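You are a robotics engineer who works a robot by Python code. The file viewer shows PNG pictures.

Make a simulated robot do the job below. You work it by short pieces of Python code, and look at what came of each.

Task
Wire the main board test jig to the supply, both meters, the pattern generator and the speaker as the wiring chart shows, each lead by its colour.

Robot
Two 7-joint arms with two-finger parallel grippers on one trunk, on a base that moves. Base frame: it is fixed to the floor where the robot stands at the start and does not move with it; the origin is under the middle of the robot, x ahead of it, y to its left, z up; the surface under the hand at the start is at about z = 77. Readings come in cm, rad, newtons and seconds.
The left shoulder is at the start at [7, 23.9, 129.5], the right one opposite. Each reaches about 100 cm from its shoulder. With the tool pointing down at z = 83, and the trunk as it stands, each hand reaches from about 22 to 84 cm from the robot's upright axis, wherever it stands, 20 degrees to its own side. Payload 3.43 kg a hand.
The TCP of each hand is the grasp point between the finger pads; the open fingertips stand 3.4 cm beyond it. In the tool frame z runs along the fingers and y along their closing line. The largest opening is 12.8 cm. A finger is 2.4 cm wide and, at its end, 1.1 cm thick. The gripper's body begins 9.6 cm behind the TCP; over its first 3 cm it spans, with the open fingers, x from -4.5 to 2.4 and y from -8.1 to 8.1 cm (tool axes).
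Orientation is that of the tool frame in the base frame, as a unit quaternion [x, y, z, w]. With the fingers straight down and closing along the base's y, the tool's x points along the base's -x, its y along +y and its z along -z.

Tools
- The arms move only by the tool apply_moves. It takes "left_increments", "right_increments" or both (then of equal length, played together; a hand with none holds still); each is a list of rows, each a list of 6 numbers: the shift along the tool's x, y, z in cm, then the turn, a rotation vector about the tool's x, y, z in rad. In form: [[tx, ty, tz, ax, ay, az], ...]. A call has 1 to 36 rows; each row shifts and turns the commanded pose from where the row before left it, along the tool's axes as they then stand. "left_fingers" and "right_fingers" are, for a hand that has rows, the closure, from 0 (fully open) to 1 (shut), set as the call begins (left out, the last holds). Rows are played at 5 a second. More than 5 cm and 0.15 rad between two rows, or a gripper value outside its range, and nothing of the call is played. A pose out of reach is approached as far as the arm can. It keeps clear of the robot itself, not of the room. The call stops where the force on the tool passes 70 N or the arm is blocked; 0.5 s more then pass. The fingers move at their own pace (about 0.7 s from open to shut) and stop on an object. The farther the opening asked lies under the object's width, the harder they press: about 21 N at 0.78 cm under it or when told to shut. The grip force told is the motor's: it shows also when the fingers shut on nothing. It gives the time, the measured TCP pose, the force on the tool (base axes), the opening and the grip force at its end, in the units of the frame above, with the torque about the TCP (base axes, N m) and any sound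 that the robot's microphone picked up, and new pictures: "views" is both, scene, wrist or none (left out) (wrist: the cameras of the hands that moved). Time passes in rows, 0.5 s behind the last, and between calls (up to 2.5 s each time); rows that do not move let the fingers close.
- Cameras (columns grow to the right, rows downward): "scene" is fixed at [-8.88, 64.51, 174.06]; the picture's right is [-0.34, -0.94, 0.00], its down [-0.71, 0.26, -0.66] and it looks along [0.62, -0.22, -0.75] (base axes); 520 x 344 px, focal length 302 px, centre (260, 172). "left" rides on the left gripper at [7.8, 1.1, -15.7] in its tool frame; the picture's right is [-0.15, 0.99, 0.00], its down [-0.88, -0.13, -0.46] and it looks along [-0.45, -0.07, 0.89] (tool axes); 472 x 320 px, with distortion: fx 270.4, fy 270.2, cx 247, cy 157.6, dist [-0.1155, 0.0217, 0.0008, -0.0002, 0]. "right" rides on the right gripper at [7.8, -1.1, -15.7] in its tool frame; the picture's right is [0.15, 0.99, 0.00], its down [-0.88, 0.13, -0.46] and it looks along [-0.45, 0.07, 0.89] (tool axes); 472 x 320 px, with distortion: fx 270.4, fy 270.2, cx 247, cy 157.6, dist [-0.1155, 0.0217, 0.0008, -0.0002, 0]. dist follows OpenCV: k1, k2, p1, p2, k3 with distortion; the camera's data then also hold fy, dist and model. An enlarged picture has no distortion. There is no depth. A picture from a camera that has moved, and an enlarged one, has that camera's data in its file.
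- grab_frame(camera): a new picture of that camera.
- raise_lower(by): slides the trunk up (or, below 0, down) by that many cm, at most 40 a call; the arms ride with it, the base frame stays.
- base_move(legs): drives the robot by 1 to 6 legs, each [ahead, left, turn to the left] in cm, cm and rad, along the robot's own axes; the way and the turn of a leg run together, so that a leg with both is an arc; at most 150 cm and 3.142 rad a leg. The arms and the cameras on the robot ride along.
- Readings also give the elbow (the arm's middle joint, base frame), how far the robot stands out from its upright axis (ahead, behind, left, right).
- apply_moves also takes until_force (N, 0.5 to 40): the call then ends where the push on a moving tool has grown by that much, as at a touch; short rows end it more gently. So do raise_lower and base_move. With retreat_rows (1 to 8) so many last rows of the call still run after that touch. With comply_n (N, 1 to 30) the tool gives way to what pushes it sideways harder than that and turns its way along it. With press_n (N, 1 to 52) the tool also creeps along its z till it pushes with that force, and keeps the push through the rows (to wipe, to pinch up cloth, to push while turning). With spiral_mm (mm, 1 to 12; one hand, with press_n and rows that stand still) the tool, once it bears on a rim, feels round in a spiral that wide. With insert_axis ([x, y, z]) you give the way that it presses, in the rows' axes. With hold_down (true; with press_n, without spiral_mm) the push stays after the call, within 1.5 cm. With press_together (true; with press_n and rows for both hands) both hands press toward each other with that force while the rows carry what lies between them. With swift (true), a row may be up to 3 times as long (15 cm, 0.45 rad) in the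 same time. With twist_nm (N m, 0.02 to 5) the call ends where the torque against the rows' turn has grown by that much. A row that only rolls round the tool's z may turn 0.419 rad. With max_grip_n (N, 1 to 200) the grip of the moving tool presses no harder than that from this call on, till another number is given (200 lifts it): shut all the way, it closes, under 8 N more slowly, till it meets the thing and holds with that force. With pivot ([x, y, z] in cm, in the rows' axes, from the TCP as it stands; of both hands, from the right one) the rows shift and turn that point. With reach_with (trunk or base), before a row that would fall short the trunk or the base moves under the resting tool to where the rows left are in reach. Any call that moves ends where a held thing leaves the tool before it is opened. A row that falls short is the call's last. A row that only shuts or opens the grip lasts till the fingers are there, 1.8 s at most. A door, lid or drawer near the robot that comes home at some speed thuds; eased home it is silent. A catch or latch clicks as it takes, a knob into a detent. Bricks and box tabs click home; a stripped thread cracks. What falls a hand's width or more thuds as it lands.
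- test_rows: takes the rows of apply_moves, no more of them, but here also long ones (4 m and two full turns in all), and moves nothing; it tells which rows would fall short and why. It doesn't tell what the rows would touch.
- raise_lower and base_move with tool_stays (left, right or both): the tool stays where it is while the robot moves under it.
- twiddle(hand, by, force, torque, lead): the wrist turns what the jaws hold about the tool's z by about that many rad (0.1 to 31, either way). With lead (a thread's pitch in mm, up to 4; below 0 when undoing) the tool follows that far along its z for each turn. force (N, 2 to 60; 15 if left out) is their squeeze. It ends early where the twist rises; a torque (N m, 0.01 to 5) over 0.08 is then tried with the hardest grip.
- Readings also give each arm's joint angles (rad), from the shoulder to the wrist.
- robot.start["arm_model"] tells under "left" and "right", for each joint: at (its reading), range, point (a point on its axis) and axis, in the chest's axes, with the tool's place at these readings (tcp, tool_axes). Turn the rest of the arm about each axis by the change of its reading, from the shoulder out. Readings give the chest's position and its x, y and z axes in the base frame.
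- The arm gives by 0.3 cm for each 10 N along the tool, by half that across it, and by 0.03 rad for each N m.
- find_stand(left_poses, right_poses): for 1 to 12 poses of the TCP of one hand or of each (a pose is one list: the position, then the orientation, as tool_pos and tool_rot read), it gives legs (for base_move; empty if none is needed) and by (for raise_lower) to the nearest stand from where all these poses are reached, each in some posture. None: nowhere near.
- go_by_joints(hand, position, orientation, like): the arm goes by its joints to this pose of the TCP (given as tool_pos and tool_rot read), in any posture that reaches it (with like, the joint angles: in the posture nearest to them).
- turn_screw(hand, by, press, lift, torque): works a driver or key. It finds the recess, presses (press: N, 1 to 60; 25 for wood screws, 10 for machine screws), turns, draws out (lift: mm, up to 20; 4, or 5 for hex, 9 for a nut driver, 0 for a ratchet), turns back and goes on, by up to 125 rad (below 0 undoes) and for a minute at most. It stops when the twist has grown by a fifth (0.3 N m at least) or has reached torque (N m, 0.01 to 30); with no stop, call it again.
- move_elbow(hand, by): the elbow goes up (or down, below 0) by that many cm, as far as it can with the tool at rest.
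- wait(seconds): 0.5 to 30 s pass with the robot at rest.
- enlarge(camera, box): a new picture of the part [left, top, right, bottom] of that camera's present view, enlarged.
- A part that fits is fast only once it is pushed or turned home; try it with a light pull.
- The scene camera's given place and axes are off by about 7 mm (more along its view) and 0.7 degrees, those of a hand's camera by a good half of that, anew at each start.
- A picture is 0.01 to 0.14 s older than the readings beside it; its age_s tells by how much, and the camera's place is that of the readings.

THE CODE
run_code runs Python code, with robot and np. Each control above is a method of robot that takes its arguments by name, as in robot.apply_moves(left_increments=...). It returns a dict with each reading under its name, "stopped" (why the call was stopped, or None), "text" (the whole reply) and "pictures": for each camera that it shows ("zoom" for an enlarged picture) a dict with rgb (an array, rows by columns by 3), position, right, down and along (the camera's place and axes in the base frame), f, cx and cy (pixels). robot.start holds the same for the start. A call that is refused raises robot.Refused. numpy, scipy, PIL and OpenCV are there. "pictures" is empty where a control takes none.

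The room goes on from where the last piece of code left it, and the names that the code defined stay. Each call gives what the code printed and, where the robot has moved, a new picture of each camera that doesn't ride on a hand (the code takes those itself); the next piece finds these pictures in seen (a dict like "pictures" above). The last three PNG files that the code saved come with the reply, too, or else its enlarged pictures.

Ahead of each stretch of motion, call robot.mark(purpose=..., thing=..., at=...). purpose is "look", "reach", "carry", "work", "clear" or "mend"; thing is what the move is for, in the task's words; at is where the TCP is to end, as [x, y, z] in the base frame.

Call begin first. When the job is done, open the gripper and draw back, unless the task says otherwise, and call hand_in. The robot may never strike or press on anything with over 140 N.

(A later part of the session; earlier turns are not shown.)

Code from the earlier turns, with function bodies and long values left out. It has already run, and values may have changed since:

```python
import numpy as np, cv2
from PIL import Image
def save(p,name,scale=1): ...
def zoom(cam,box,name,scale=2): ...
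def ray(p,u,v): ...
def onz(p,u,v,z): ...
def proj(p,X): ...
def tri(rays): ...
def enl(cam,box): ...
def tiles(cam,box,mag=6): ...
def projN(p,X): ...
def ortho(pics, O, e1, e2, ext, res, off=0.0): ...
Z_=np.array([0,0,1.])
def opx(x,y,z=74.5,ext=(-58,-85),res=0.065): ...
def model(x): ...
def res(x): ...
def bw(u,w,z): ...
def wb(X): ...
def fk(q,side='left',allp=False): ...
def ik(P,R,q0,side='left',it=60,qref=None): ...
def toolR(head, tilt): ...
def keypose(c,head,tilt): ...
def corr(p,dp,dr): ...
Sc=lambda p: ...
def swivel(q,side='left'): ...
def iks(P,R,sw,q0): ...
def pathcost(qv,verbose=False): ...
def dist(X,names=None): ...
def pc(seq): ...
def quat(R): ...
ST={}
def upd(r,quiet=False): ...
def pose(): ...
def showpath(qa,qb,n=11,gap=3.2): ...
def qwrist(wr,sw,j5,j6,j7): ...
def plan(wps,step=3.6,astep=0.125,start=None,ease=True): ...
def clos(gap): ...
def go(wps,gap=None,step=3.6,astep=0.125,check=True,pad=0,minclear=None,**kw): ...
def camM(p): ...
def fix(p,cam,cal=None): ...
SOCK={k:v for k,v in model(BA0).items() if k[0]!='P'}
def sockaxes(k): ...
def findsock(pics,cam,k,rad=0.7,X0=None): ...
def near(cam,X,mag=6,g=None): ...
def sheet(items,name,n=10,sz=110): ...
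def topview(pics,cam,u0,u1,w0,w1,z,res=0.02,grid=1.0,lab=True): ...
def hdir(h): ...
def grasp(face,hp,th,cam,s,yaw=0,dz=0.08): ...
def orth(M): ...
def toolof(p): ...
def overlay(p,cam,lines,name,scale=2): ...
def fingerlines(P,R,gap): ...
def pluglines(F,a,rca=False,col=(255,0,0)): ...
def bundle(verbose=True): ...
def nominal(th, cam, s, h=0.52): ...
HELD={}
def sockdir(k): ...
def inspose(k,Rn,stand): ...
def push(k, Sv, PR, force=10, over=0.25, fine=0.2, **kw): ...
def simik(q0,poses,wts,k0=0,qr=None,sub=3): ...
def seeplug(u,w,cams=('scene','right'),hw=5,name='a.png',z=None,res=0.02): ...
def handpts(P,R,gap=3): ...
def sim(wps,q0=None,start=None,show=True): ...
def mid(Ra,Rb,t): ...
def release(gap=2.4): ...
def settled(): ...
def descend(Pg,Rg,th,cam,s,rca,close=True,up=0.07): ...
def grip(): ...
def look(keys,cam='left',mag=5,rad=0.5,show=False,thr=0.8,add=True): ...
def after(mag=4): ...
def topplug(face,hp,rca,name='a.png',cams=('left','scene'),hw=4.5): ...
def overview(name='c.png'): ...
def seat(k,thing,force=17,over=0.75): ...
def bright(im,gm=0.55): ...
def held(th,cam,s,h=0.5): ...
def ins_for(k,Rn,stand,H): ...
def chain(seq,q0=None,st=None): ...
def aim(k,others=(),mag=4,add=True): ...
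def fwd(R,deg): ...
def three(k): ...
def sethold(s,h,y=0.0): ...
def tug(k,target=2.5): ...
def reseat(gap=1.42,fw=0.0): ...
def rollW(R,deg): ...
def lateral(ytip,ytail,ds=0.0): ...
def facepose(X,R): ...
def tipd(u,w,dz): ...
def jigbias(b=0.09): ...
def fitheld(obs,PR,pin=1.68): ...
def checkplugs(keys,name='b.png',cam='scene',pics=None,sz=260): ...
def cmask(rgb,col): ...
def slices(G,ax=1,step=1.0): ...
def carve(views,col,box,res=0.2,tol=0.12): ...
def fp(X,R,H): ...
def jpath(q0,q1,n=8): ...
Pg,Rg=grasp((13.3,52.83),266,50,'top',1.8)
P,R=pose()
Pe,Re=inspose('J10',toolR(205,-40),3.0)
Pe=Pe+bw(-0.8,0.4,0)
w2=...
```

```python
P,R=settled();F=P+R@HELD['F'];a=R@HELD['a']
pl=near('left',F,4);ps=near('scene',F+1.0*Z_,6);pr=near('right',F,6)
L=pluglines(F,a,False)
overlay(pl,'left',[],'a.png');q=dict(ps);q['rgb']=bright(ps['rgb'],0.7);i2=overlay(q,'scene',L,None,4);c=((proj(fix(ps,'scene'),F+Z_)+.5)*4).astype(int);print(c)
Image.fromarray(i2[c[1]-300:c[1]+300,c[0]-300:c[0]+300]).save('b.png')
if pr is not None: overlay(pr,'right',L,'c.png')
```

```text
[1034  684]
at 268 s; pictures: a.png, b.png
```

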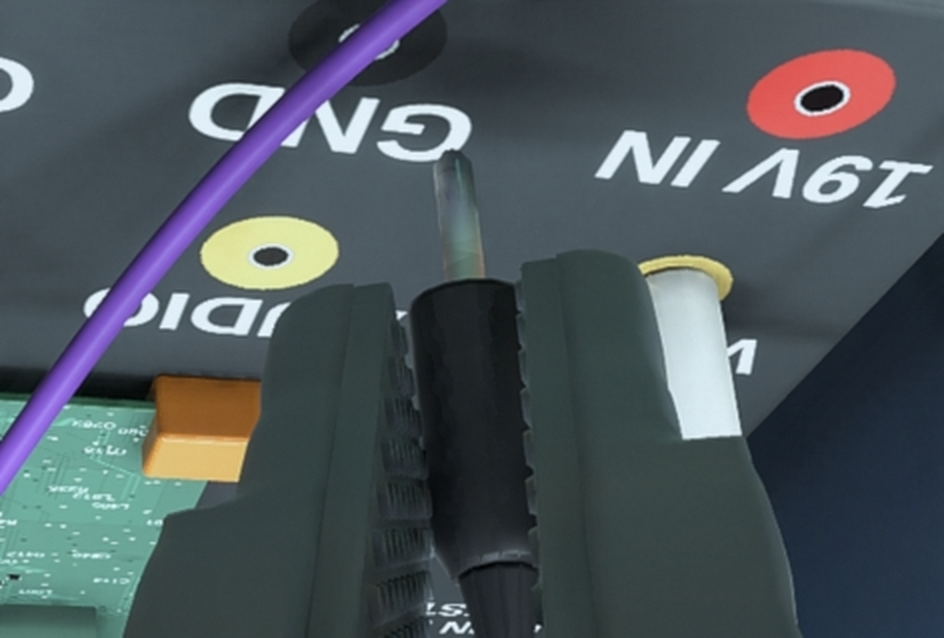

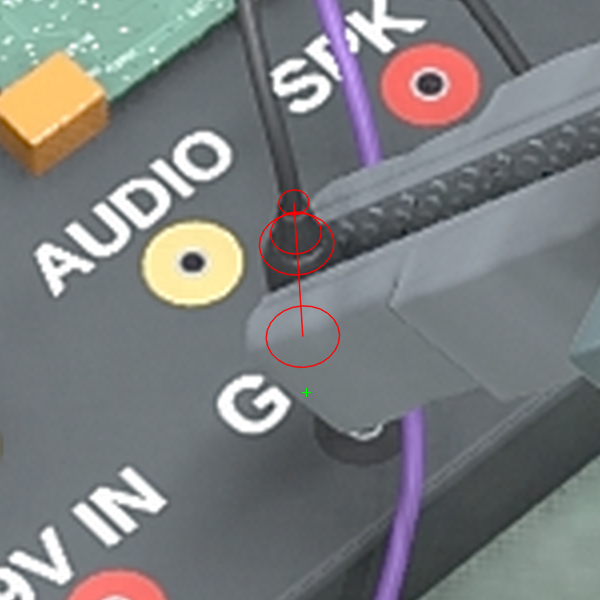

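```python
def pivotheld(deg,d=0.0,e0=0.0,sc=1.9):
    F,a=HELD['F'],HELD['a'];p=np.cross([0,1,0],a);p/=np.linalg.norm(p)
    if HELD['cam']=='bottom': p=-p
    G=F-sc*a+e0*p;t=np.radians(deg);a2=np.cos(t)*a+np.sin(t)*p;HELD.update(a=a2,F=G+(sc+d)*a2)
print(HELD['a'],np.cross([0,1,0],HELD['a']))
H0=dict(HELD);pivotheld(4.3,0.12,0.05)
F=P+R@HELD['F'];a=R@HELD['a'];print(wb(F).round(2),wb(a).round(3))
overlay(pl,'left',pluglines(F,a,False),'a.png')
gl=robot.grab_frame(camera='left')['pictures']['left'];pl2=near('left',SOCK['J10'],2.5)
G=carve([(pl2,'left'),(ps,'scene')],'purple',[(-34,-17),(60,72),(74.2,84)],res=0.1,tol=0.03);slices(G,step=0.5)
topplug((-43.5,54.3),72,False,'b.png',cams=('scene',))
```

```text
[ 0.643 -0.     0.766] [ 0.766  0.    -0.643]
[-23.94  67.35  80.01] [ 0.031 -0.072 -0.997]
62.5 [[-29.0, 62.5, 76.4]]
63.0 [[-28.1, 63.0, 76.2]]
63.5 [[-27.1, 63.5, 76.2]]
64.0 [[-26.2, 64.0, 76.3]]
64.5 [[-25.2, 64.5, 76.6]]
65.0 [[-24.5, 65.0, 76.9]]
65.5 [[-23.8, 65.5, 77.2]]
66.0 [[-23.1, 66.0, 77.6]]
66.5 [[-22.9, 66.5, 77.6]]
69.5 [[-20.6, 69.6, 79.6]]
70.0 [[-20.5, 70.0, 79.5]]
70.5 [[-20.3, 70.5, 79.8]]
71.0 [[-20.0, 71.0, 80.0]]
71.5 [[-19.8, 71.5, 80.3]]
72.0 [[-19.6, 71.9, 80.4]]
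at 268 s; pictures: a.png, b.png
```

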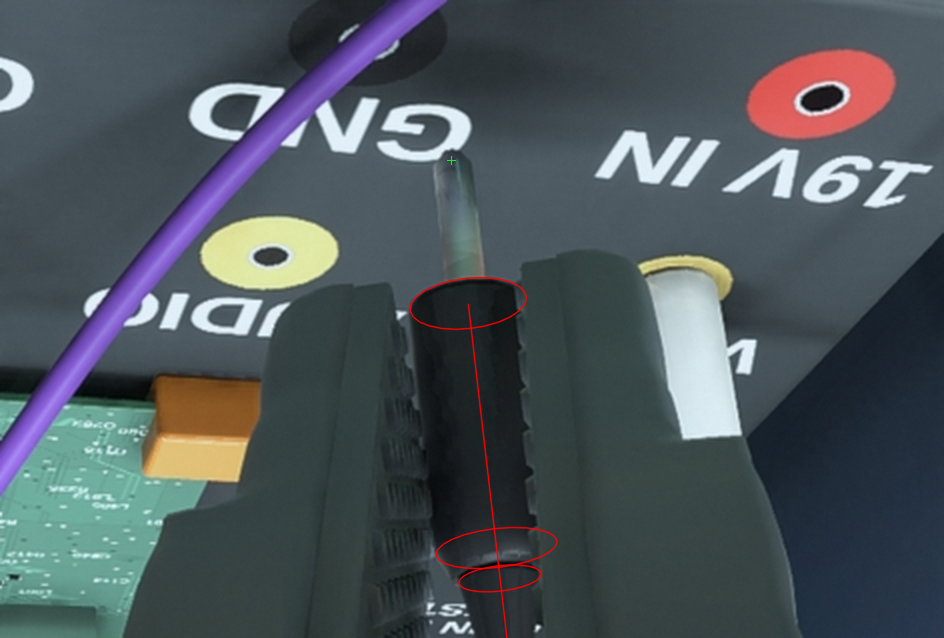

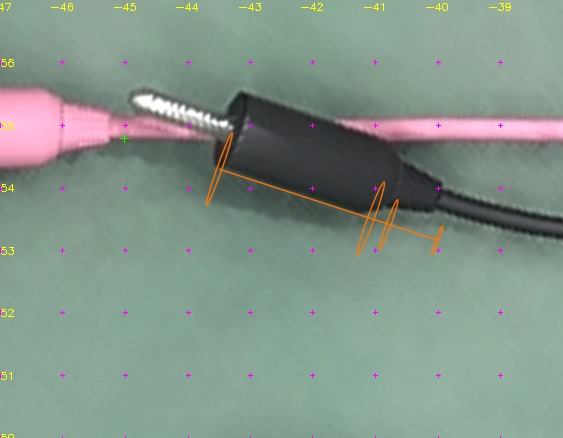

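```python
P,R=pose()
Pe,Re=inspose('J10',R,2.3)
wps=[facepose((-23.85,67.4,78.85),Re),facepose((-22.5,67.1,78.8),Re),facepose((-20.6,66.7,78.8),Re)]
robot.mark(purpose='work',thing='purple cord, away from GND',at=wps[-1][0].round(1).tolist())
rows,poses=plan(wps,0.8,0.05);rows2,_=plan([(Pe,Re)],0.9,0.05,start=poses[-1])
r=upd(robot.apply_moves(left_increments=rows+rows2,until_force=4))
aim('J10',['J00','J11']);
pl2=near('left',SOCK['J10'],2.5);ps=near('scene',SOCK['J10'],6)
G=carve([(pl2,'left'),(ps,'scene')],'purple',[(-34,-17),(62,72),(74.2,84)],res=0.1,tol=0.03);slices(G,step=0.5)
```

```text
t 271.4 stop: None | tcp [-21.98  64.86  82.98] F [0.3 0.2 0.2] gap 1.07 20.6 | q [-0.01  0.66 -0.48  1.79 -0.21 -1.35  1.52] el [-41.  28. 107.] chest z 141.57
   > left joints allow a turn about the tool's z of: [5.76, -2.443]
J10 0.91 [-0.04 -0.04  0.  ] | J00 0.92 [ 0.01 -0.06  0.  ] | J11 0.63 [-0.03 -0.1   0.  ] | 
offset [-0.04 -0.04  0.  ] lat [ 0.14 -0.11  0.  ] dist 2.25 axis [ 0.007 -0.003 -1.   ]
62.5 [[-28.5, 62.5, 76.2]]
63.0 [[-27.4, 63.0, 75.8]]
63.5 [[-26.0, 63.5, 75.9]]
64.0 [[-24.9, 64.0, 76.0]]
64.5 [[-23.8, 64.5, 76.4]]
65.0 [[-23.0, 65.0, 76.8]]
65.5 [[-22.3, 65.5, 77.2]]
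66.0 [[-22.1, 65.9, 77.2]]
69.0 [[-20.0, 69.1, 79.2]]
69.5 [[-19.9, 69.5, 79.2]]
70.0 [[-19.7, 70.0, 79.4]]
70.5 [[-19.5, 70.5, 79.7]]
71.0 [[-19.4, 71.0, 79.9]]
71.5 [[-19.2, 71.5, 80.1]]
72.0 [[-19.1, 71.9, 80.4]]
at 271 s; pictures: scene, a.png
```

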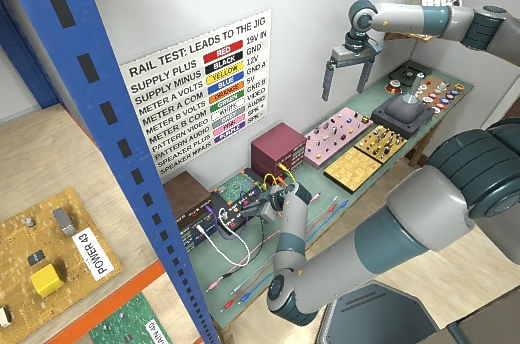

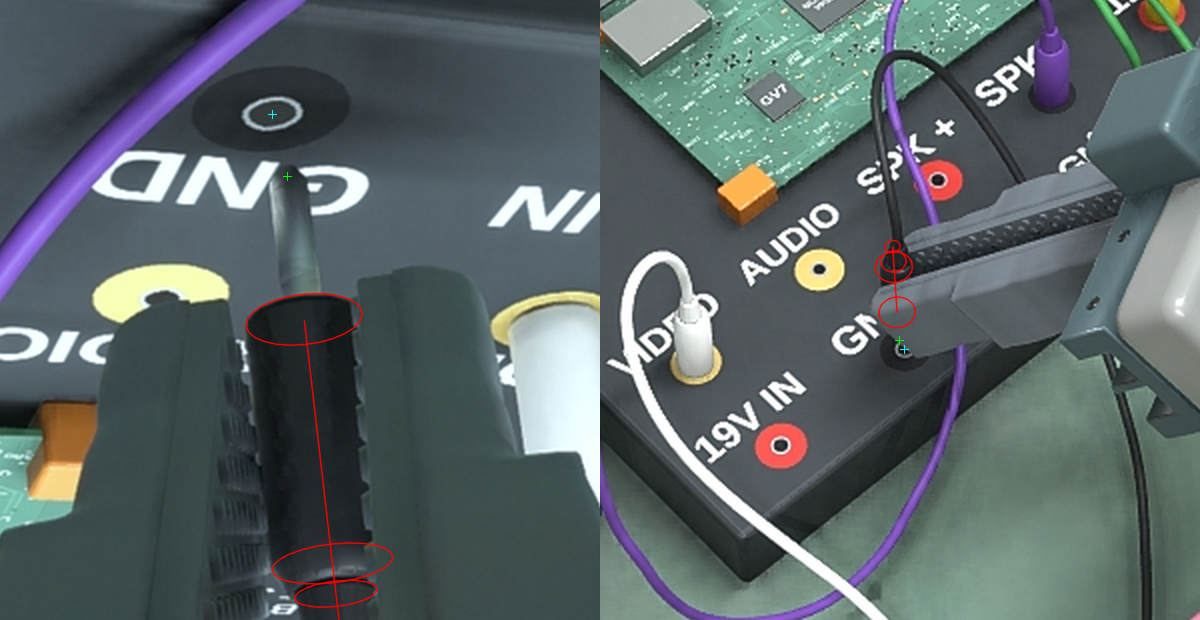

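```python
lateral(0.02,0.0);jigbias(0.08)
ok=seat('J10','black lead into GND',force=22,over=0.75)
```

```text
lateral [ 0.12 -0.03  0.  ] to go 2.35
t 275.0 stop: None | tcp [-21.88  64.75  80.55] F [-1.7 -4.1 17.6] gap 1.07 21.2 | q [-0.01  0.62 -0.49  1.71 -0.26 -1.29  1.54] el [-40.  28. 106.] chest z 141.46
   > left joints allow a turn about the tool's z of: [5.76, -2.443]
   > heard: snap
left to go 0.13 lat [-0.21  0.07  0.  ] torque [0.17 0.11 0.1 ]
tug: pull 7.0 moved -0.04 []
SEATED
at 276 s; pictures: scene, a.png
```

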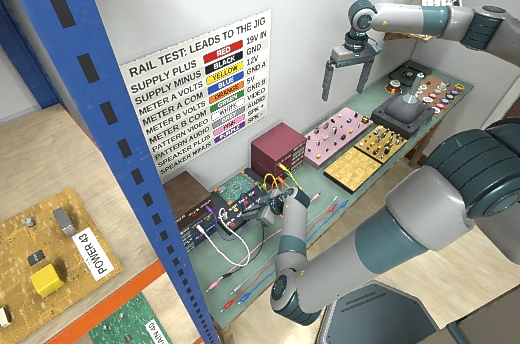

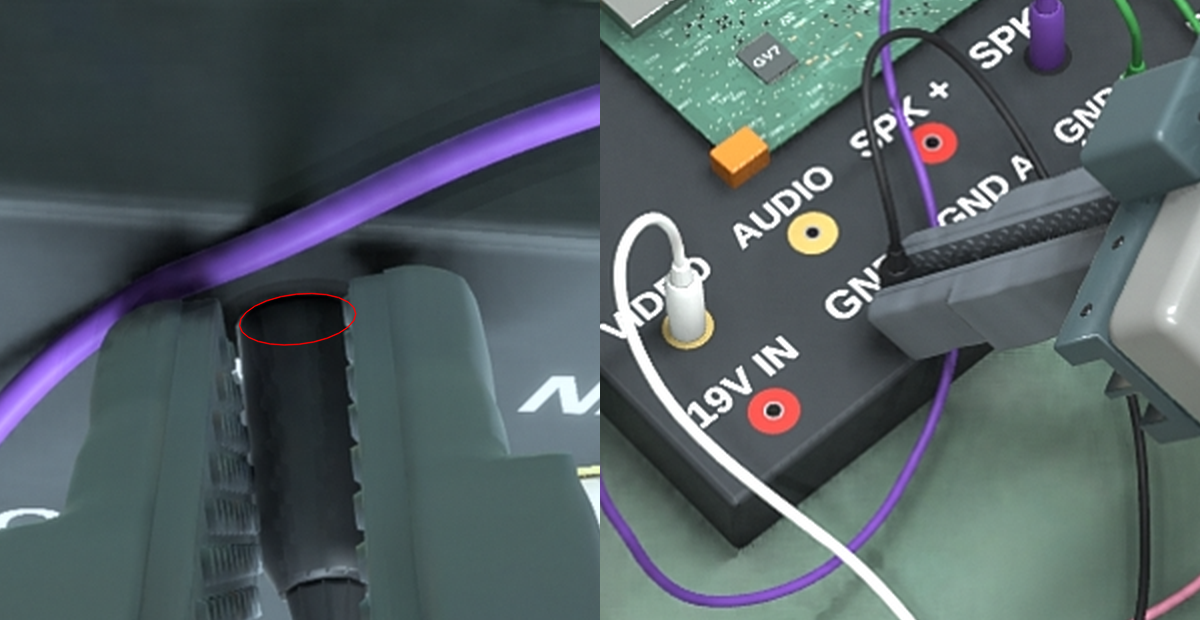

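```python
P,R=pose()
Pn=P-6*R[:,2]+bw(-1.0,-2.0,0)
robot.mark(purpose='clear',thing='black lead',at=Pn.round(1).tolist())
release(2.2)
go([(P-2*R[:,2],R),(Pn,R)])
overview()
gl=robot.grab_frame(camera='left')['pictures']['left'];save(gl,'a.png',2)
checkplugs(['J10','J30'],'b.png',cam='left')
pl2=near('left',bw(-35,63,80),1.6);ps=near('scene',bw(-35,61,80),3.2)
G=carve([(pl2,'left'),(ps,'scene')],'purple',[(-42,-20),(54,70),(74.2,95)],res=0.15,tol=0.05);print('purple');slices(G,ax=2,step=2)
G=carve([(pl2,'left'),(ps,'scene')],'white',[(-44,-24),(52,67),(74.2,90)],res=0.15,tol=0.03);print('white');slices(G,ax=1,step=2)
```

```text
t 279.4 stop: None | tcp [-20.65  59.12  85.  ] F [ 0.6 -0.5  0. ] gap 2.17 0.1 | q [-0.11  0.65 -0.48  1.97 -0.28 -1.48  1.53] el [-42.  25. 106.] chest z 141.45
   > left joints allow a turn about the tool's z of: [5.76, -2.443]
   rows 3 clear 1.5 jig err [0.51 0.05 0.08] 0.76 swivel 56
purple
77.0 [[-23.0, 65.0, 77.0], [-32.2, 62.9, 77.0], [-29.2, 62.1, 76.9]]
79.0 [[-33.3, 62.2, 78.9], [-20.2, 69.0, 78.9]]
81.0 [[-32.6, 60.6, 81.0], [-34.8, 62.2, 81.0]]
83.0 [[-35.9, 62.5, 83.0]]
85.0 [[-36.4, 62.8, 84.9], [-31.6, 58.7, 84.9]]
87.0 [[-36.8, 63.4, 87.1], [-31.0, 58.0, 87.0]]
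89.0 [[-36.9, 63.8, 89.0], [-30.4, 57.8, 89.0]]
white
52.0 [[-33.9, 52.2, 78.0]]
54.0 [[-37.4, 54.0, 77.1], [-32.6, 54.0, 83.4]]
56.0 [[-30.4, 56.0, 74.8], [-39.0, 56.0, 78.9], [-32.7, 56.0, 85.2]]
58.0 [[-29.7, 58.1, 75.5], [-39.6, 58.0, 80.5], [-33.1, 58.1, 86.4]]
60.0 [[-29.7, 60.0, 76.3], [-40.2, 60.0, 81.9], [-33.6, 60.0, 87.0]]
62.0 [[-30.1, 62.0, 77.6], [-40.3, 62.0, 83.3], [-33.9, 62.0, 87.2]]
64.0 [[-31.0, 64.1, 79.2], [-40.4, 64.1, 84.9]]
66.0 [[-40.5, 66.0, 85.6], [-31.7, 66.0, 81.8]]
at 279 s; pictures: scene, c.png, a.png, b.png
```

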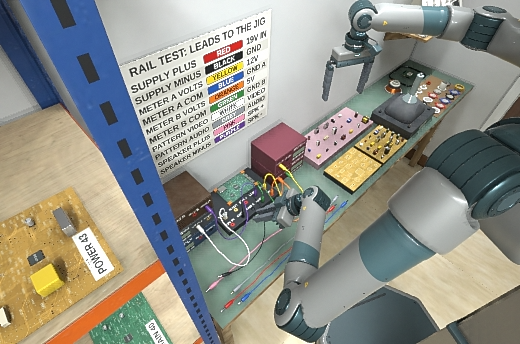

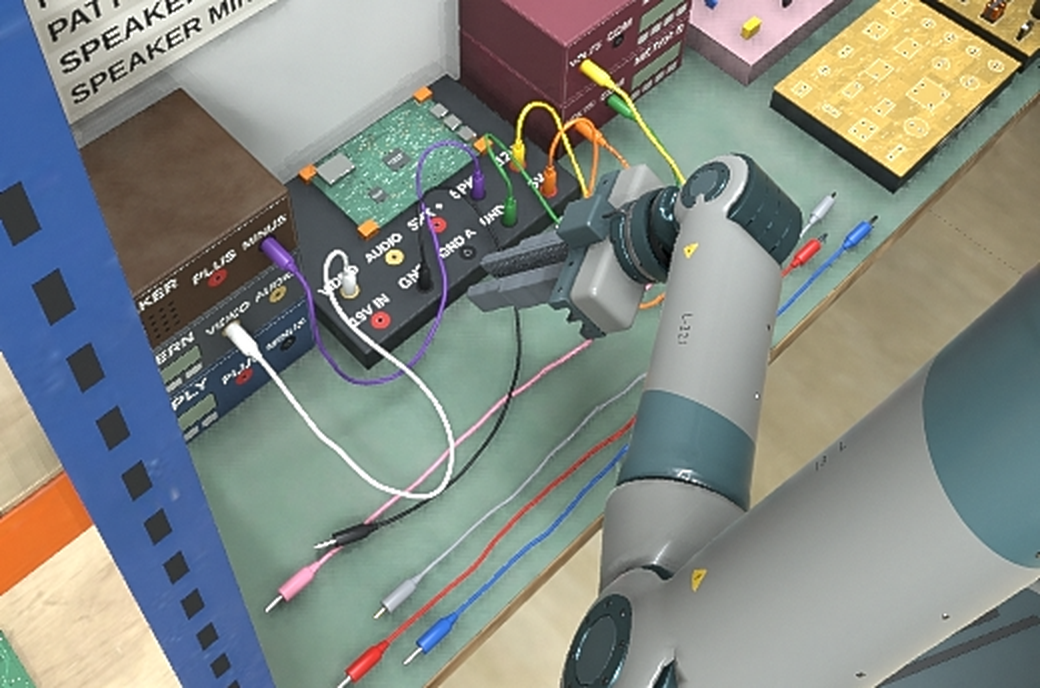

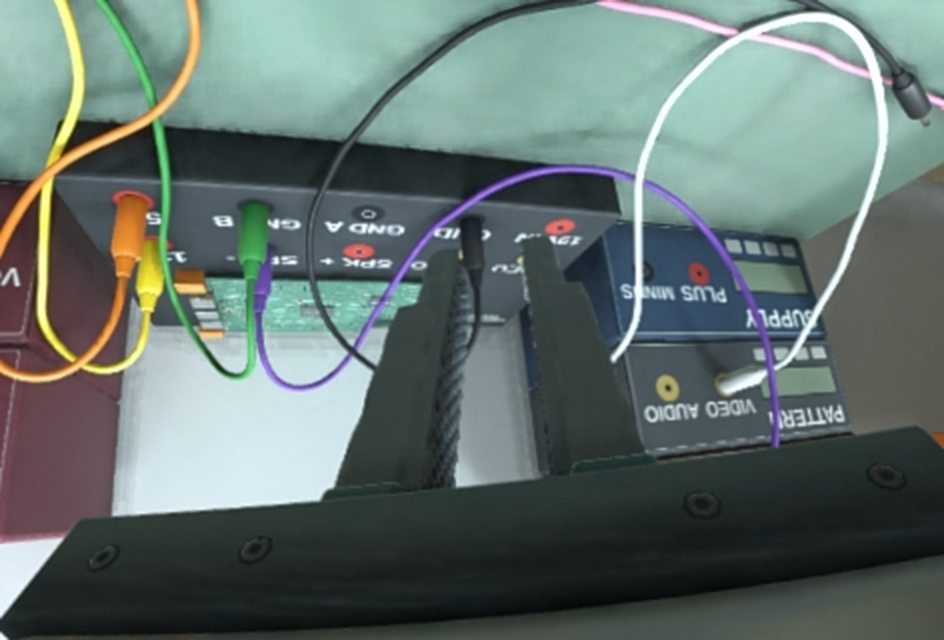

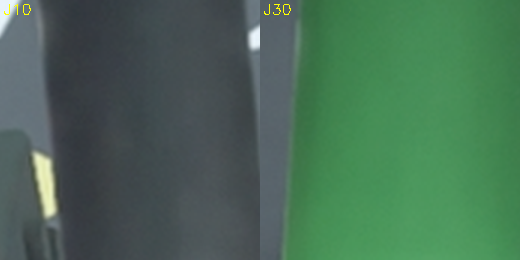

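```python
save(near('left',bw(-18,67.5,77.5),3),'b.png',2)
topplug((-43.3,55.5),60,False,'a.png',cams=('left','scene'))
save(near('left',bw(-42,55,74.6),6),'c.png',2)
```

```text
at 279 s; pictures: b.png, a.png, c.png
```

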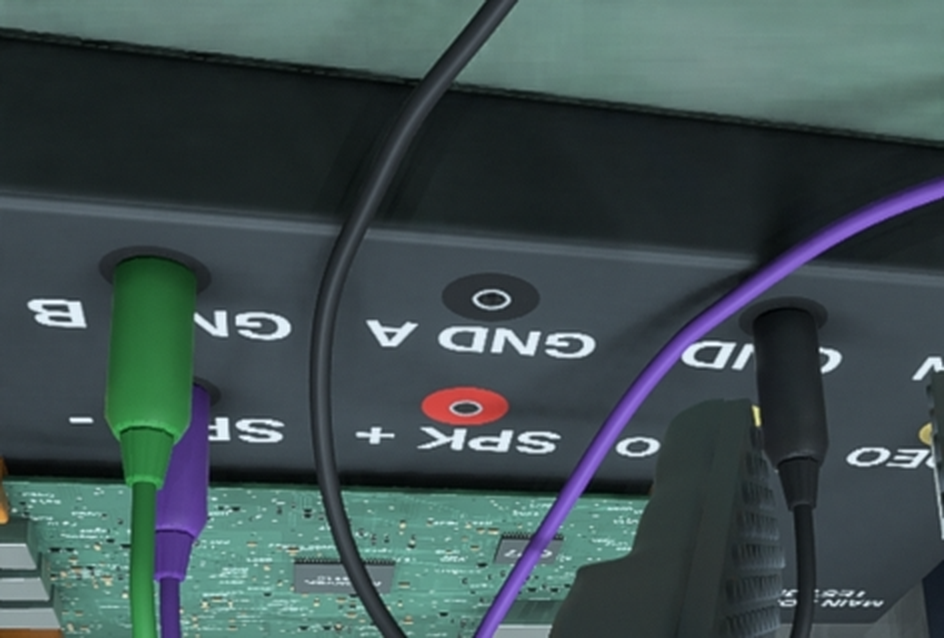

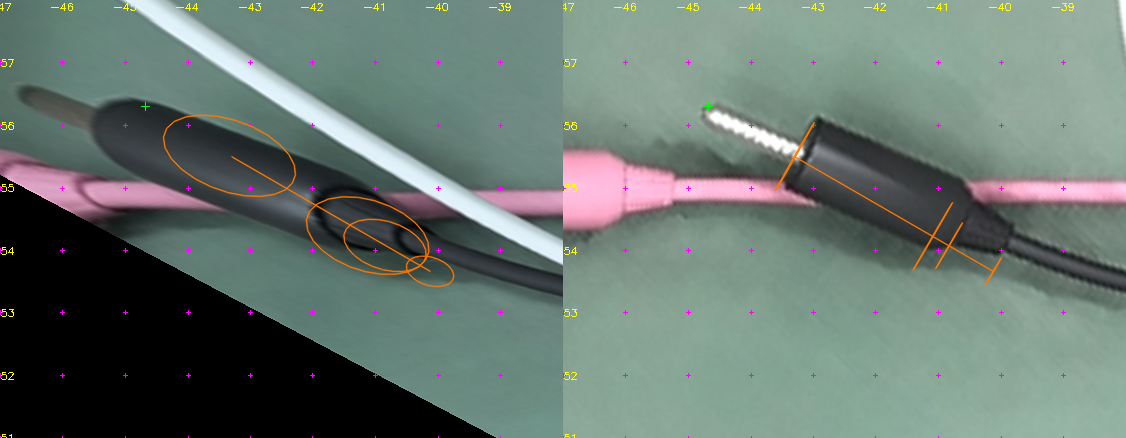

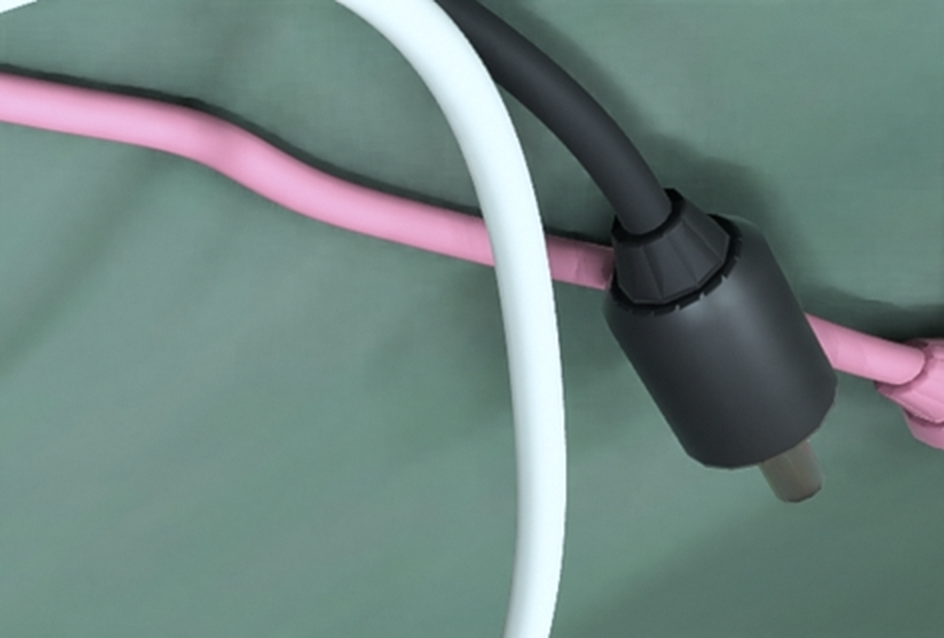

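```python
def grasp3(F,a,th,cam,s,h):
    # plug face F, axis a (base frame), any pitch; hand at the nominal angle to the plug
    H=held(th,cam,s,h);b=wb(a);hp=np.degrees(np.arctan2(-b[0],b[1]));pit=np.degrees(np.arcsin(b[2]))
    R=toolR(hp,th+pit) if cam=='top' else toolR(hp+180,-(th+pit))
    return F-R@H['F'],R,H
a=bw(-4.98,1.78,0.7);a/=np.linalg.norm(a)
Pg,Rg,H=grasp3(bw(-43.33,55.3,75.28),a,45,'bottom',2.05,0.62);print(wb(Pg),wb(Pg+Rg@[1.2,0,3.4]),wb(Rg@H['a']),wb(a))
P,R=pose();q0=np.array(ST['left_joint angles'])
w1=[(bw(-29,53.5,85.5),toolR(228,-42)),(Pg+bw(0.3,-0.3,4.5),Rg),(Pg+2.2*Z_,Rg)]
Pe,Re=ins_for('L10',rollW(toolR(180,-45),-10),3.0,H)
w2=[fp((-43.0,52.5,76.4),toolR(256,-48),H),fp((-42,53.5,80.3),toolR(232,-45),H),fp((-38.3,57,81),toolR(195,-45),H),fp((-37.2,62.5,78.3),Re,H),(Pe,Re)]
for sw in (56,30,15,0):
    q1,c=iks(P,R,sw,q0);print('sw',sw,'dz',(fk(q1,allp=True)[2][3]-fk(q0,allp=True)[2][3])[2].round(1))
    q,st=sim(w1+[(Pg,Rg)],q1);sim(w2,q,(Pg,Rg))
```

```text
[-39.639  53.981  77.417] [-41.493  54.643  74.396] [-0.934  0.334  0.131] [-0.934  0.334  0.131]
sw 56 dz 0.1
sim rows 9 q [-0.17  0.54 -0.25  1.57 -0.38 -1.63  1.99] sw [55, 55, 55, 55, 57, 58, 57, 56, 56] 56 limit margin 0.28 j 6 |j6|min 1.53 forearm-rack 19.0 other 17.3 hand 7.1 jig
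sim rows 15 q [-0.34  1.05 -0.42  1.62 -0.25 -0.44  1.76] sw [54, 67, 86, 104, 112] 107 limit margin 0.32 j 6 |j6|min 0.44 forearm-rack 8.3 other 18.9 hand 2.1 jig
sw 30 dz -5.2
sim rows 9 q [-0.19  0.22  0.15  1.57 -0.68 -1.43  1.65] sw [29, 27, 27, 27, 28, 28, 27, 27, 27] 27 limit margin 0.46 j 6 |j6|min 1.39 forearm-rack 30.3 other 17.3 hand 7.1 jig
sim rows 15 q [-0.42  0.87 -0.12  1.62  0.09 -0.42  1.19] sw [25, 37, 56, 76, 94] 90 limit margin 0.5 j 6 |j6|min 0.4 forearm-rack 10.9 other 18.9 hand 2.1 jig
sw 15 dz -6.9
sim rows 9 q [-0.15  0.06  0.35  1.57 -0.82 -1.28  1.49] sw [14, 12, 11, 11, 12, 12, 11, 11, 11] 11 limit margin 0.46 j 2 |j6|min 1.28 forearm-rack 33.4 other 17.3 hand 7.1 jig
sim rows 15 q [-0.43  0.76  0.01  1.62  0.27 -0.44  0.88] sw [10, 21, 40, 61, 85] 81 limit margin 0.44 j 2 |j6|min 0.42 forearm-rack 12.4 other 18.9 hand 2.1 jig
sw 0 dz -7.4
sim rows 9 q [-0.07 -0.09  0.57  1.57 -0.93 -1.12  1.35] sw [-2, -4, -5, -5, -4, -3, -4, -4, -4] -4 limit margin 0.26 j 2 |j6|min 1.12 forearm-rack 34.0 other 17.3 hand 7.1 jig
sim rows 15 q [-0.42  0.64  0.14  1.62  0.43 -0.49  0.57] sw [-6, 5, 25, 48, 76] 70 limit margin 0.28 j 2 |j6|min 0.47 forearm-rack 13.7 other 18.9 hand 2.1 jig
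at 279 s; pictures: none, as the robot has not moved
```

```python
robot.mark(purpose='reach',thing='black lead, plug for SUPPLY MINUS',at=Pg.round(1).tolist())
r=upd(robot.move_elbow(hand='left',by=-6.6));print('swivel',swivel(ST['left_joint angles']))
q,st=sim(w1+[(Pg,Rg)]);sim(w2,q,(Pg,Rg))
go(w1,gap=2.2,minclear=2)
def plug3(F,a,rca,name='a.png',mag=4):
    L=pluglines(F,a,rca);p=near('left',F-1.5*a,mag);ps=near('scene',F-1.5*a,6)
    i1=overlay(p,'left',L,None);i2=overlay(ps,'scene',L,None)
    Image.fromarray(np.hstack([i1[:620,172:772],i2[30:650,220:820]])).save(name)
plug3(bw(-43.33,55.3,75.28),a,False);overview()
```

```text
t 281.1 stop: None | tcp [-20.7   59.11  85.  ] F [ 0.5 -0.6 -0.2] gap 2.17 0.2 | q [-0.23  0.21 -0.    1.97 -0.43 -1.27  1.  ] el [-30.  14. 100.] chest z 141.48
swivel 20.163566257076557
sim rows 9 q [-0.16  0.11  0.29  1.57 -0.78 -1.33  1.54] sw [18, 17, 16, 15, 16, 17, 16, 16, 16] 16 limit margin 0.49 j 4 |j6|min 1.31 forearm-rack 32.6 other 17.3 hand 7.1 jig
sim rows 15 q [-0.43  0.79 -0.03  1.61  0.22 -0.43  0.97] sw [14, 25, 45, 66, 88] 84 limit margin 0.49 j 2 |j6|min 0.41 forearm-rack 12.1 other 18.9 hand 2.1 jig
t 283.6 stop: None | tcp [-39.62  54.09  79.71] F [0.4 0.1 0.2] gap 2.17 0.0 | q [-0.18  0.09  0.32  1.66 -0.78 -1.36  1.48] el [-25.  14.  99.] chest z 141.53
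   > left joints allow a turn about the tool's z of: [6.109, -1.571]
   rows 9 clear 7.2 jig err [0.02 0.11 0.09] 0.23 swivel 15
at 284 s; pictures: scene, a.png, c.png
```

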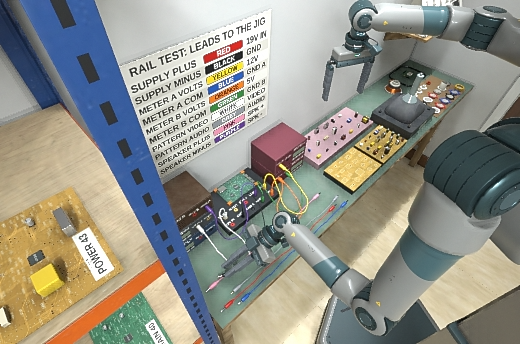

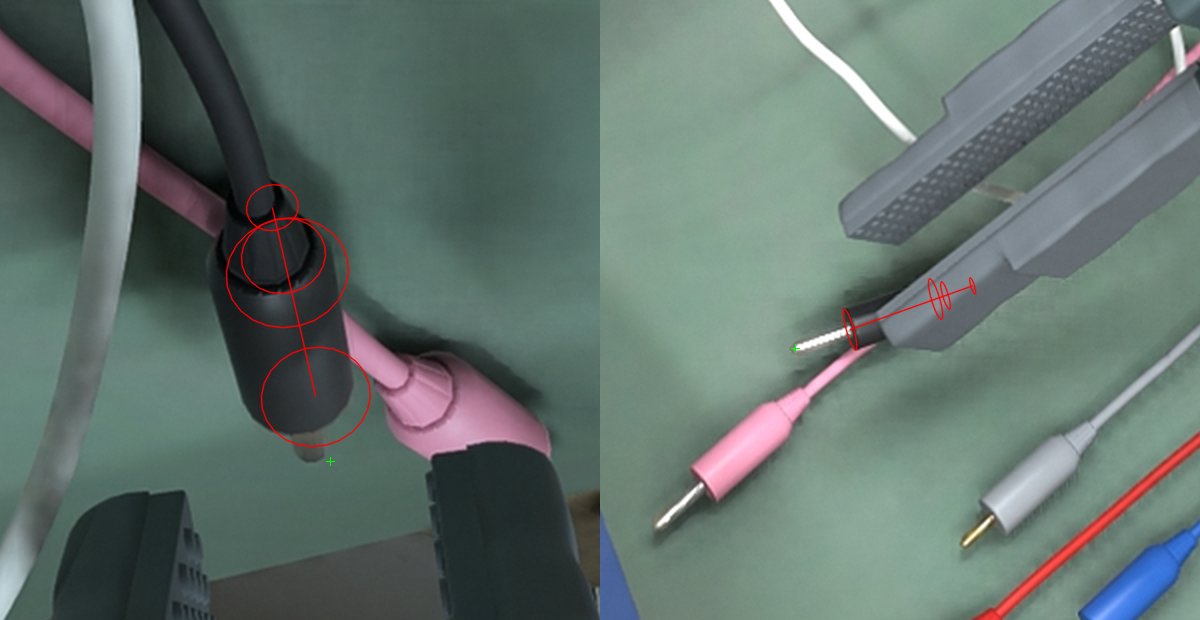

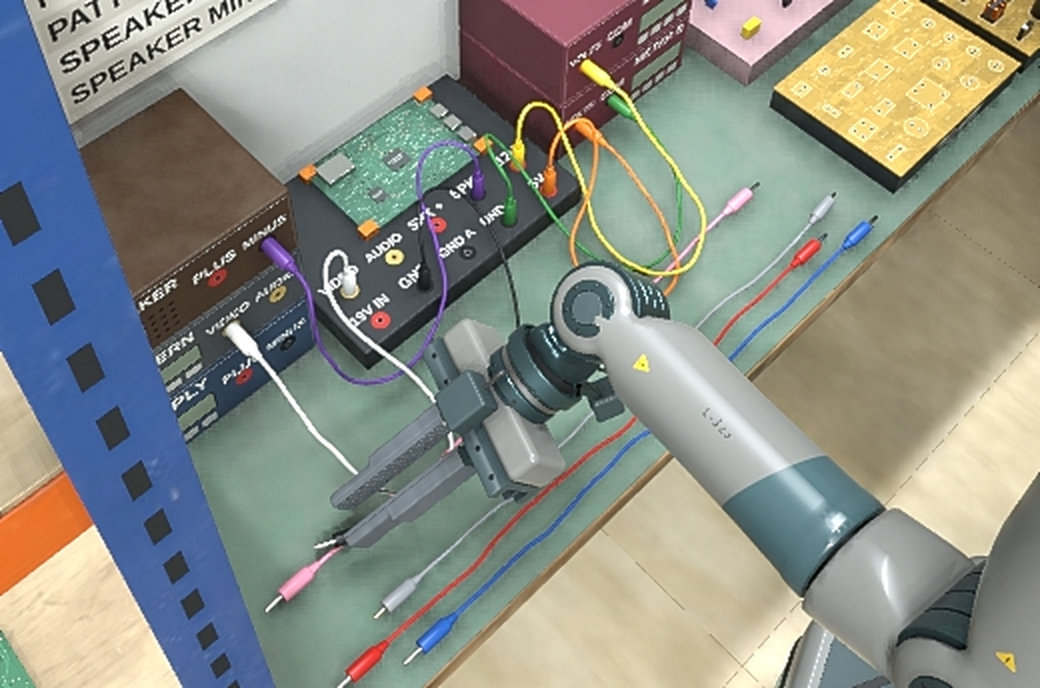

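```python
Pg2=Pg+bw(0.05,0.13,-0.06)
P,R=settled();rows,_=plan([(Pg2,Rg)],0.5,0.05)
r=upd(robot.apply_moves(left_increments=rows,until_force=2.5))
P,R=settled();print('corner',wb(P+R@[1.2,0,3.4]).round(2))
HELD.update(H);print(grip())
save(near('scene',Pg2,6),'b.png',2)
```

```text
t 285.2 stop: None | tcp [-39.72  53.99  77.48] F [-0.7 -0.3 -0.4] gap 2.17 0.2 | q [-0.17  0.1   0.3   1.58 -0.78 -1.32  1.54] el [-25.  15.  99.] chest z 141.58
   > left joints allow a turn about the tool's z of: [6.109, -1.745]
corner [-41.77  54.66  74.48]
gap 1.05 21.0 [-0.5  0.  -0.1]
True
at 286 s; pictures: scene, a.png, b.png
```

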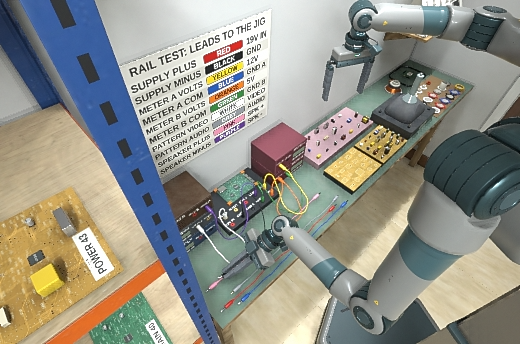

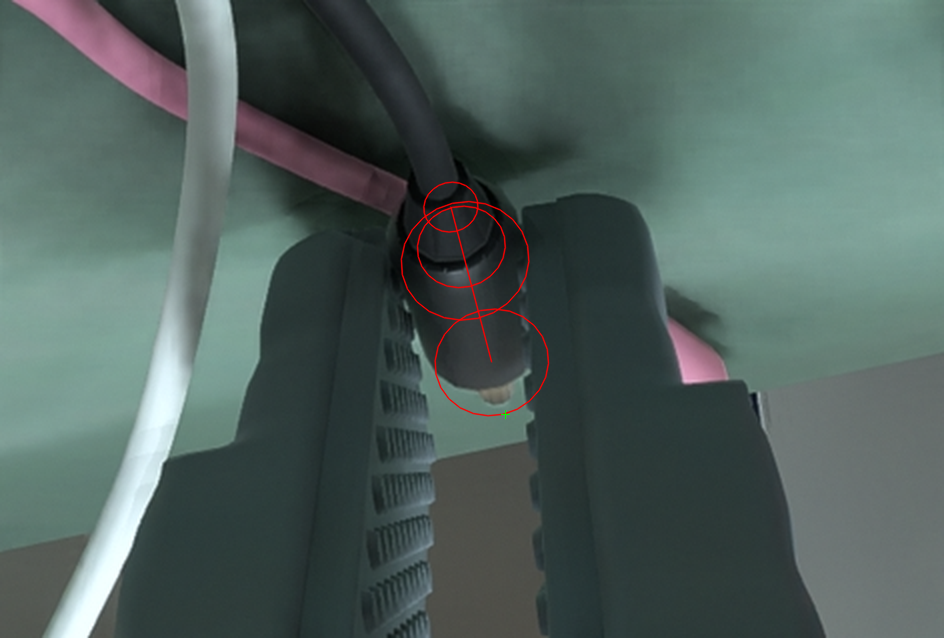

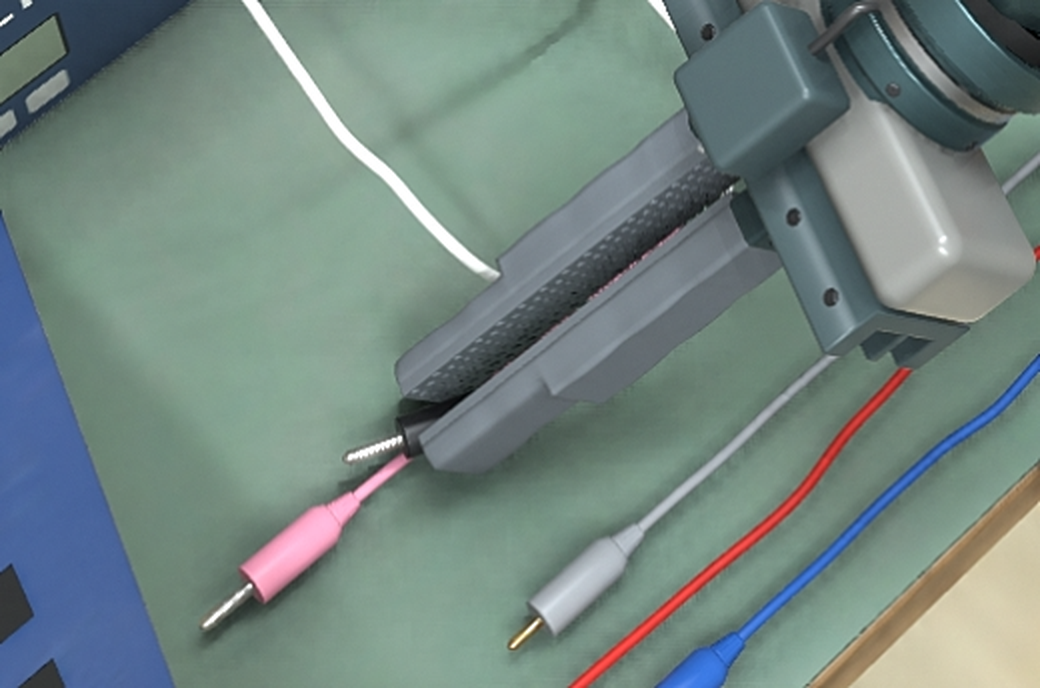

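```python
def fingerlines(P,R,gap):
    L=[]
    for sg in(-1,1):
        y0,y1=sg*gap/2,sg*(gap/2+1.1)
        L.append(([P+R@np.array(v) for v in[(-1.2,y0,3.4),(1.2,y0,3.4),(1.2,y1,3.4),(-1.2,y1,3.4),(-1.2,y0,3.4)]],(0,255,255)))
    return L
def showheld(name='a.png',cam='scene',sc=5):
    P,R=settled();F=P+R@HELD['F'];a=R@HELD['a'];p=near('left',F-a,4);ps=near(cam,F-a,6);L=pluglines(F,a,HELD['rca'])
    i1=overlay(p,'left',L,None);q=dict(ps);q['rgb']=bright(ps['rgb'],0.8);i2=overlay(q,cam,L+fingerlines(P,R,ST['left_finger_gap']),None,sc)
    c=((proj(fix(ps,cam),F-0.7*a)+.5)*sc).astype(int);i2=np.pad(i2,((310,310),(300,300),(0,0)))[c[1]:c[1]+620,c[0]:c[0]+600]
    Image.fromarray(np.hstack([i1[:620,172:772],i2])).save(name)
sethold(1.88,0.46,-0.07);showheld()
```

```text
at 286 s; pictures: a.png
```

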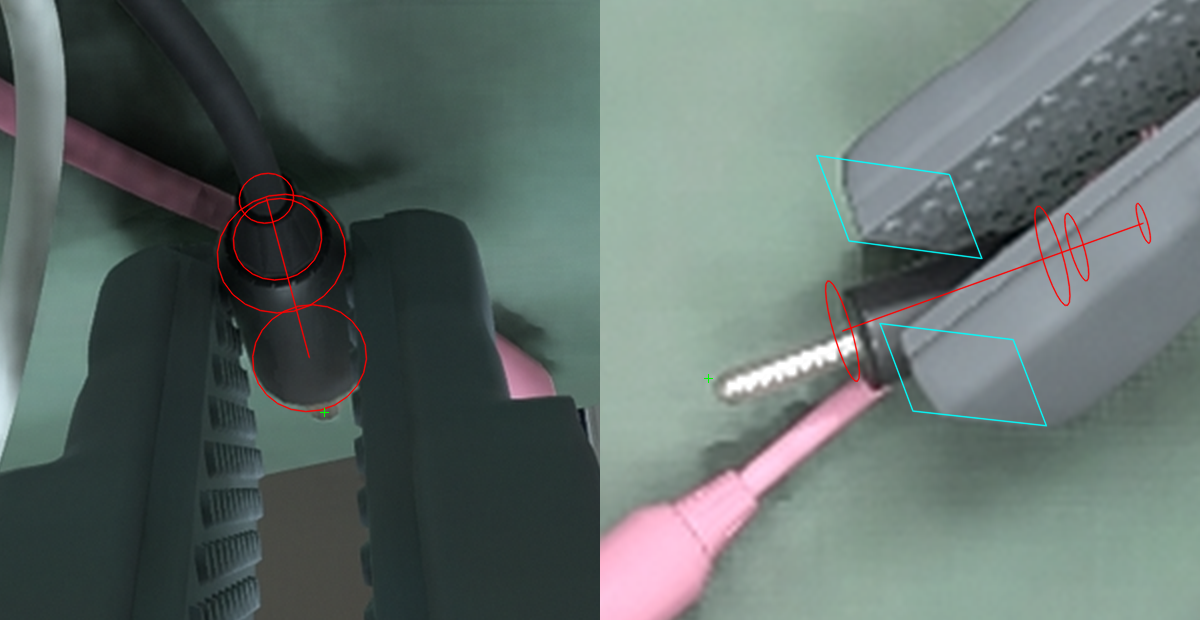

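```python
pivotheld(-1.2,0,0,sc=2.85)
Pe,Re=inspose('L10',rollW(toolR(180,-45),-10),3.0)
w2=[facepose((-43.0,52.6,76.5),toolR(255,-49)),facepose((-42,53.5,80.3),toolR(232,-45)),facepose((-38.3,57,81),toolR(195,-45)),facepose((-37.2,62.5,78.3),Re),(Pe,Re)]
sim(w2)
robot.mark(purpose='carry',thing='black lead, plug for SUPPLY MINUS',at=Pe.round(1).tolist())
go(w2,minclear=1.5,step=3.0)
aim('L10',['L00','L11']);overview()
save(robot.grab_frame(camera='left')['pictures']['left'],'b.png',2)
```

```text
sim rows 15 q [-0.44  0.78 -0.01  1.61  0.2  -0.41  0.97] sw [14, 26, 45, 66, 87] 83 limit margin 0.48 j 2 |j6|min 0.39 forearm-rack 12.3 other 18.9 hand 2.2 jig
t 289.4 stop: None | tcp [-36.61  63.73  80.64] F [-0.  -0.1 -0.5] gap 1.06 21.3 | q [-0.46  0.78  0.    1.62  0.19 -0.4   0.97] el [-51.  19. 112.] chest z 141.51
   > left joints allow a turn about the tool's z of: [5.76, -5.061]
   rows 15 clear 3.2 jig err [-0.22 -0.25  0.08] 0.23 swivel 83
L10 0.89 [-0.03  0.   -0.14] | L00 0.56 [-0.02  0.   -0.15] | L11 0.56 [-0.08 -0.   -0.14] | 
offset [-0.03  0.   -0.14] lat [ 0.3   0.   -0.05] dist 3.1 axis [ 0.001  1.    -0.   ]
at 289 s; pictures: scene, a.png, c.png, b.png
```

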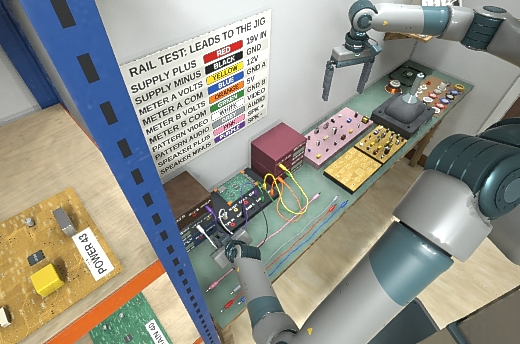

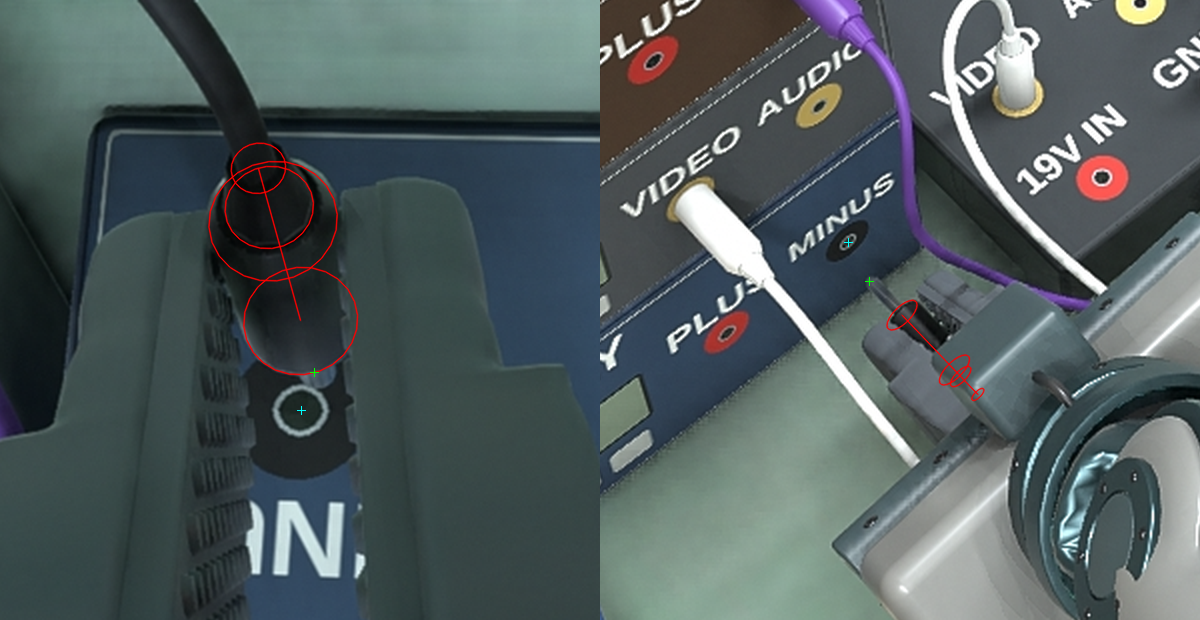

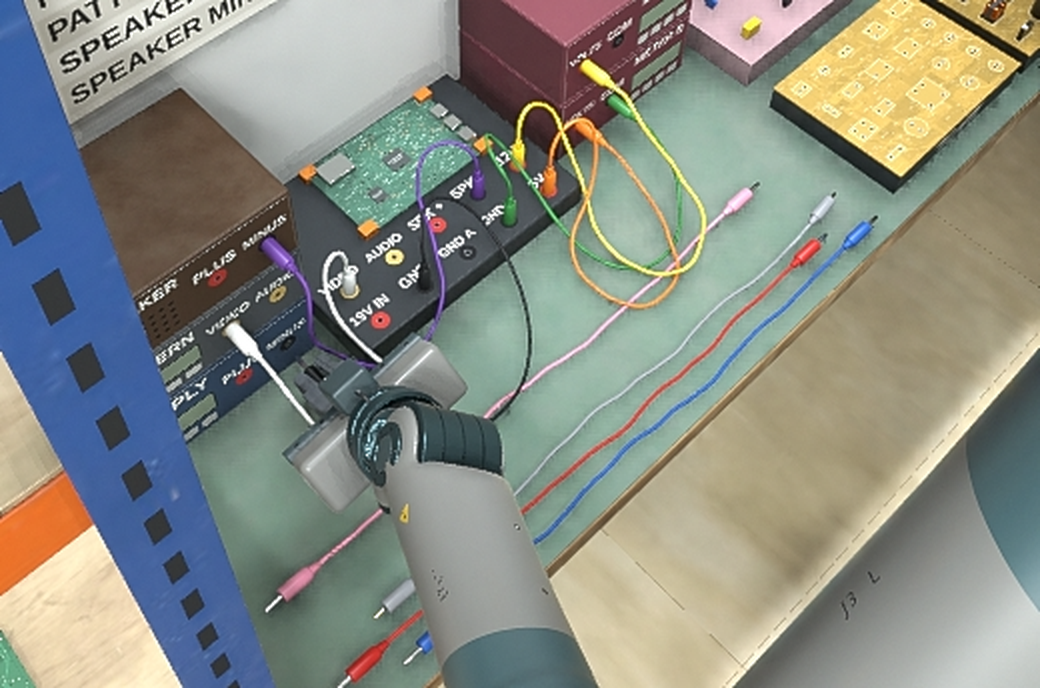

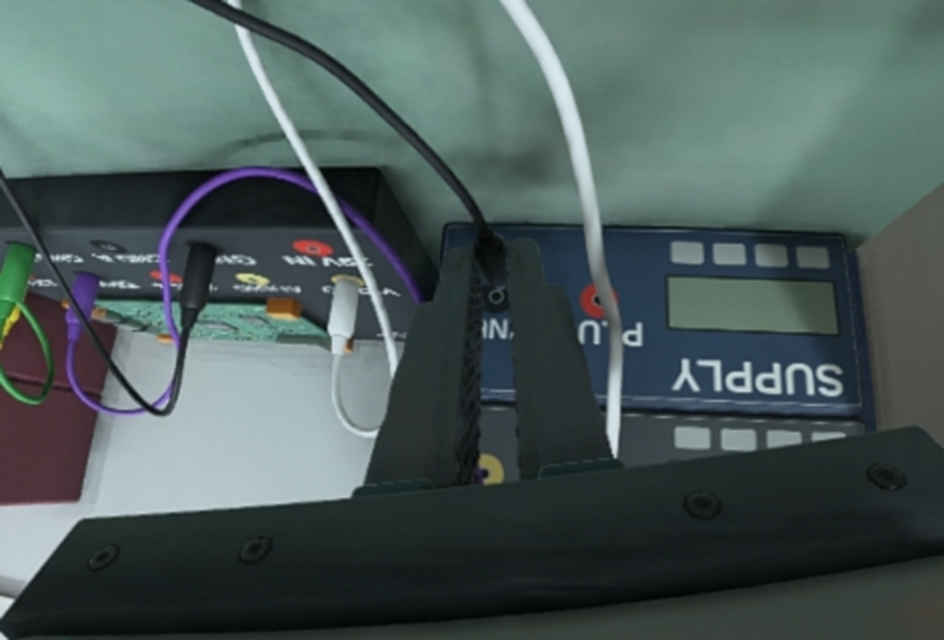

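```python
ok=seat('L10','black lead into SUPPLY MINUS',force=22,over=0.75)
```

```text
lateral [ 0.3   0.   -0.05] to go 3.1
t 293.1 stop: None | tcp [-36.33  67.16  80.55] F [ -1.9 -13.4   3.8] gap 1.05 21.2 | q [-0.35  0.81 -0.07  1.55  0.25 -0.41  0.96] el [-50.  22. 113.] chest z 141.55
   > left joints allow a turn about the tool's z of: [5.934, -5.061]
   > heard: snap
left to go -0.15 lat [-0.09 -0.   -0.1 ] torque [-0.257  0.039 -0.03 ]
tug: pull 0.7 moved -0.02 []
SEATED
at 294 s; pictures: scene, a.png
```

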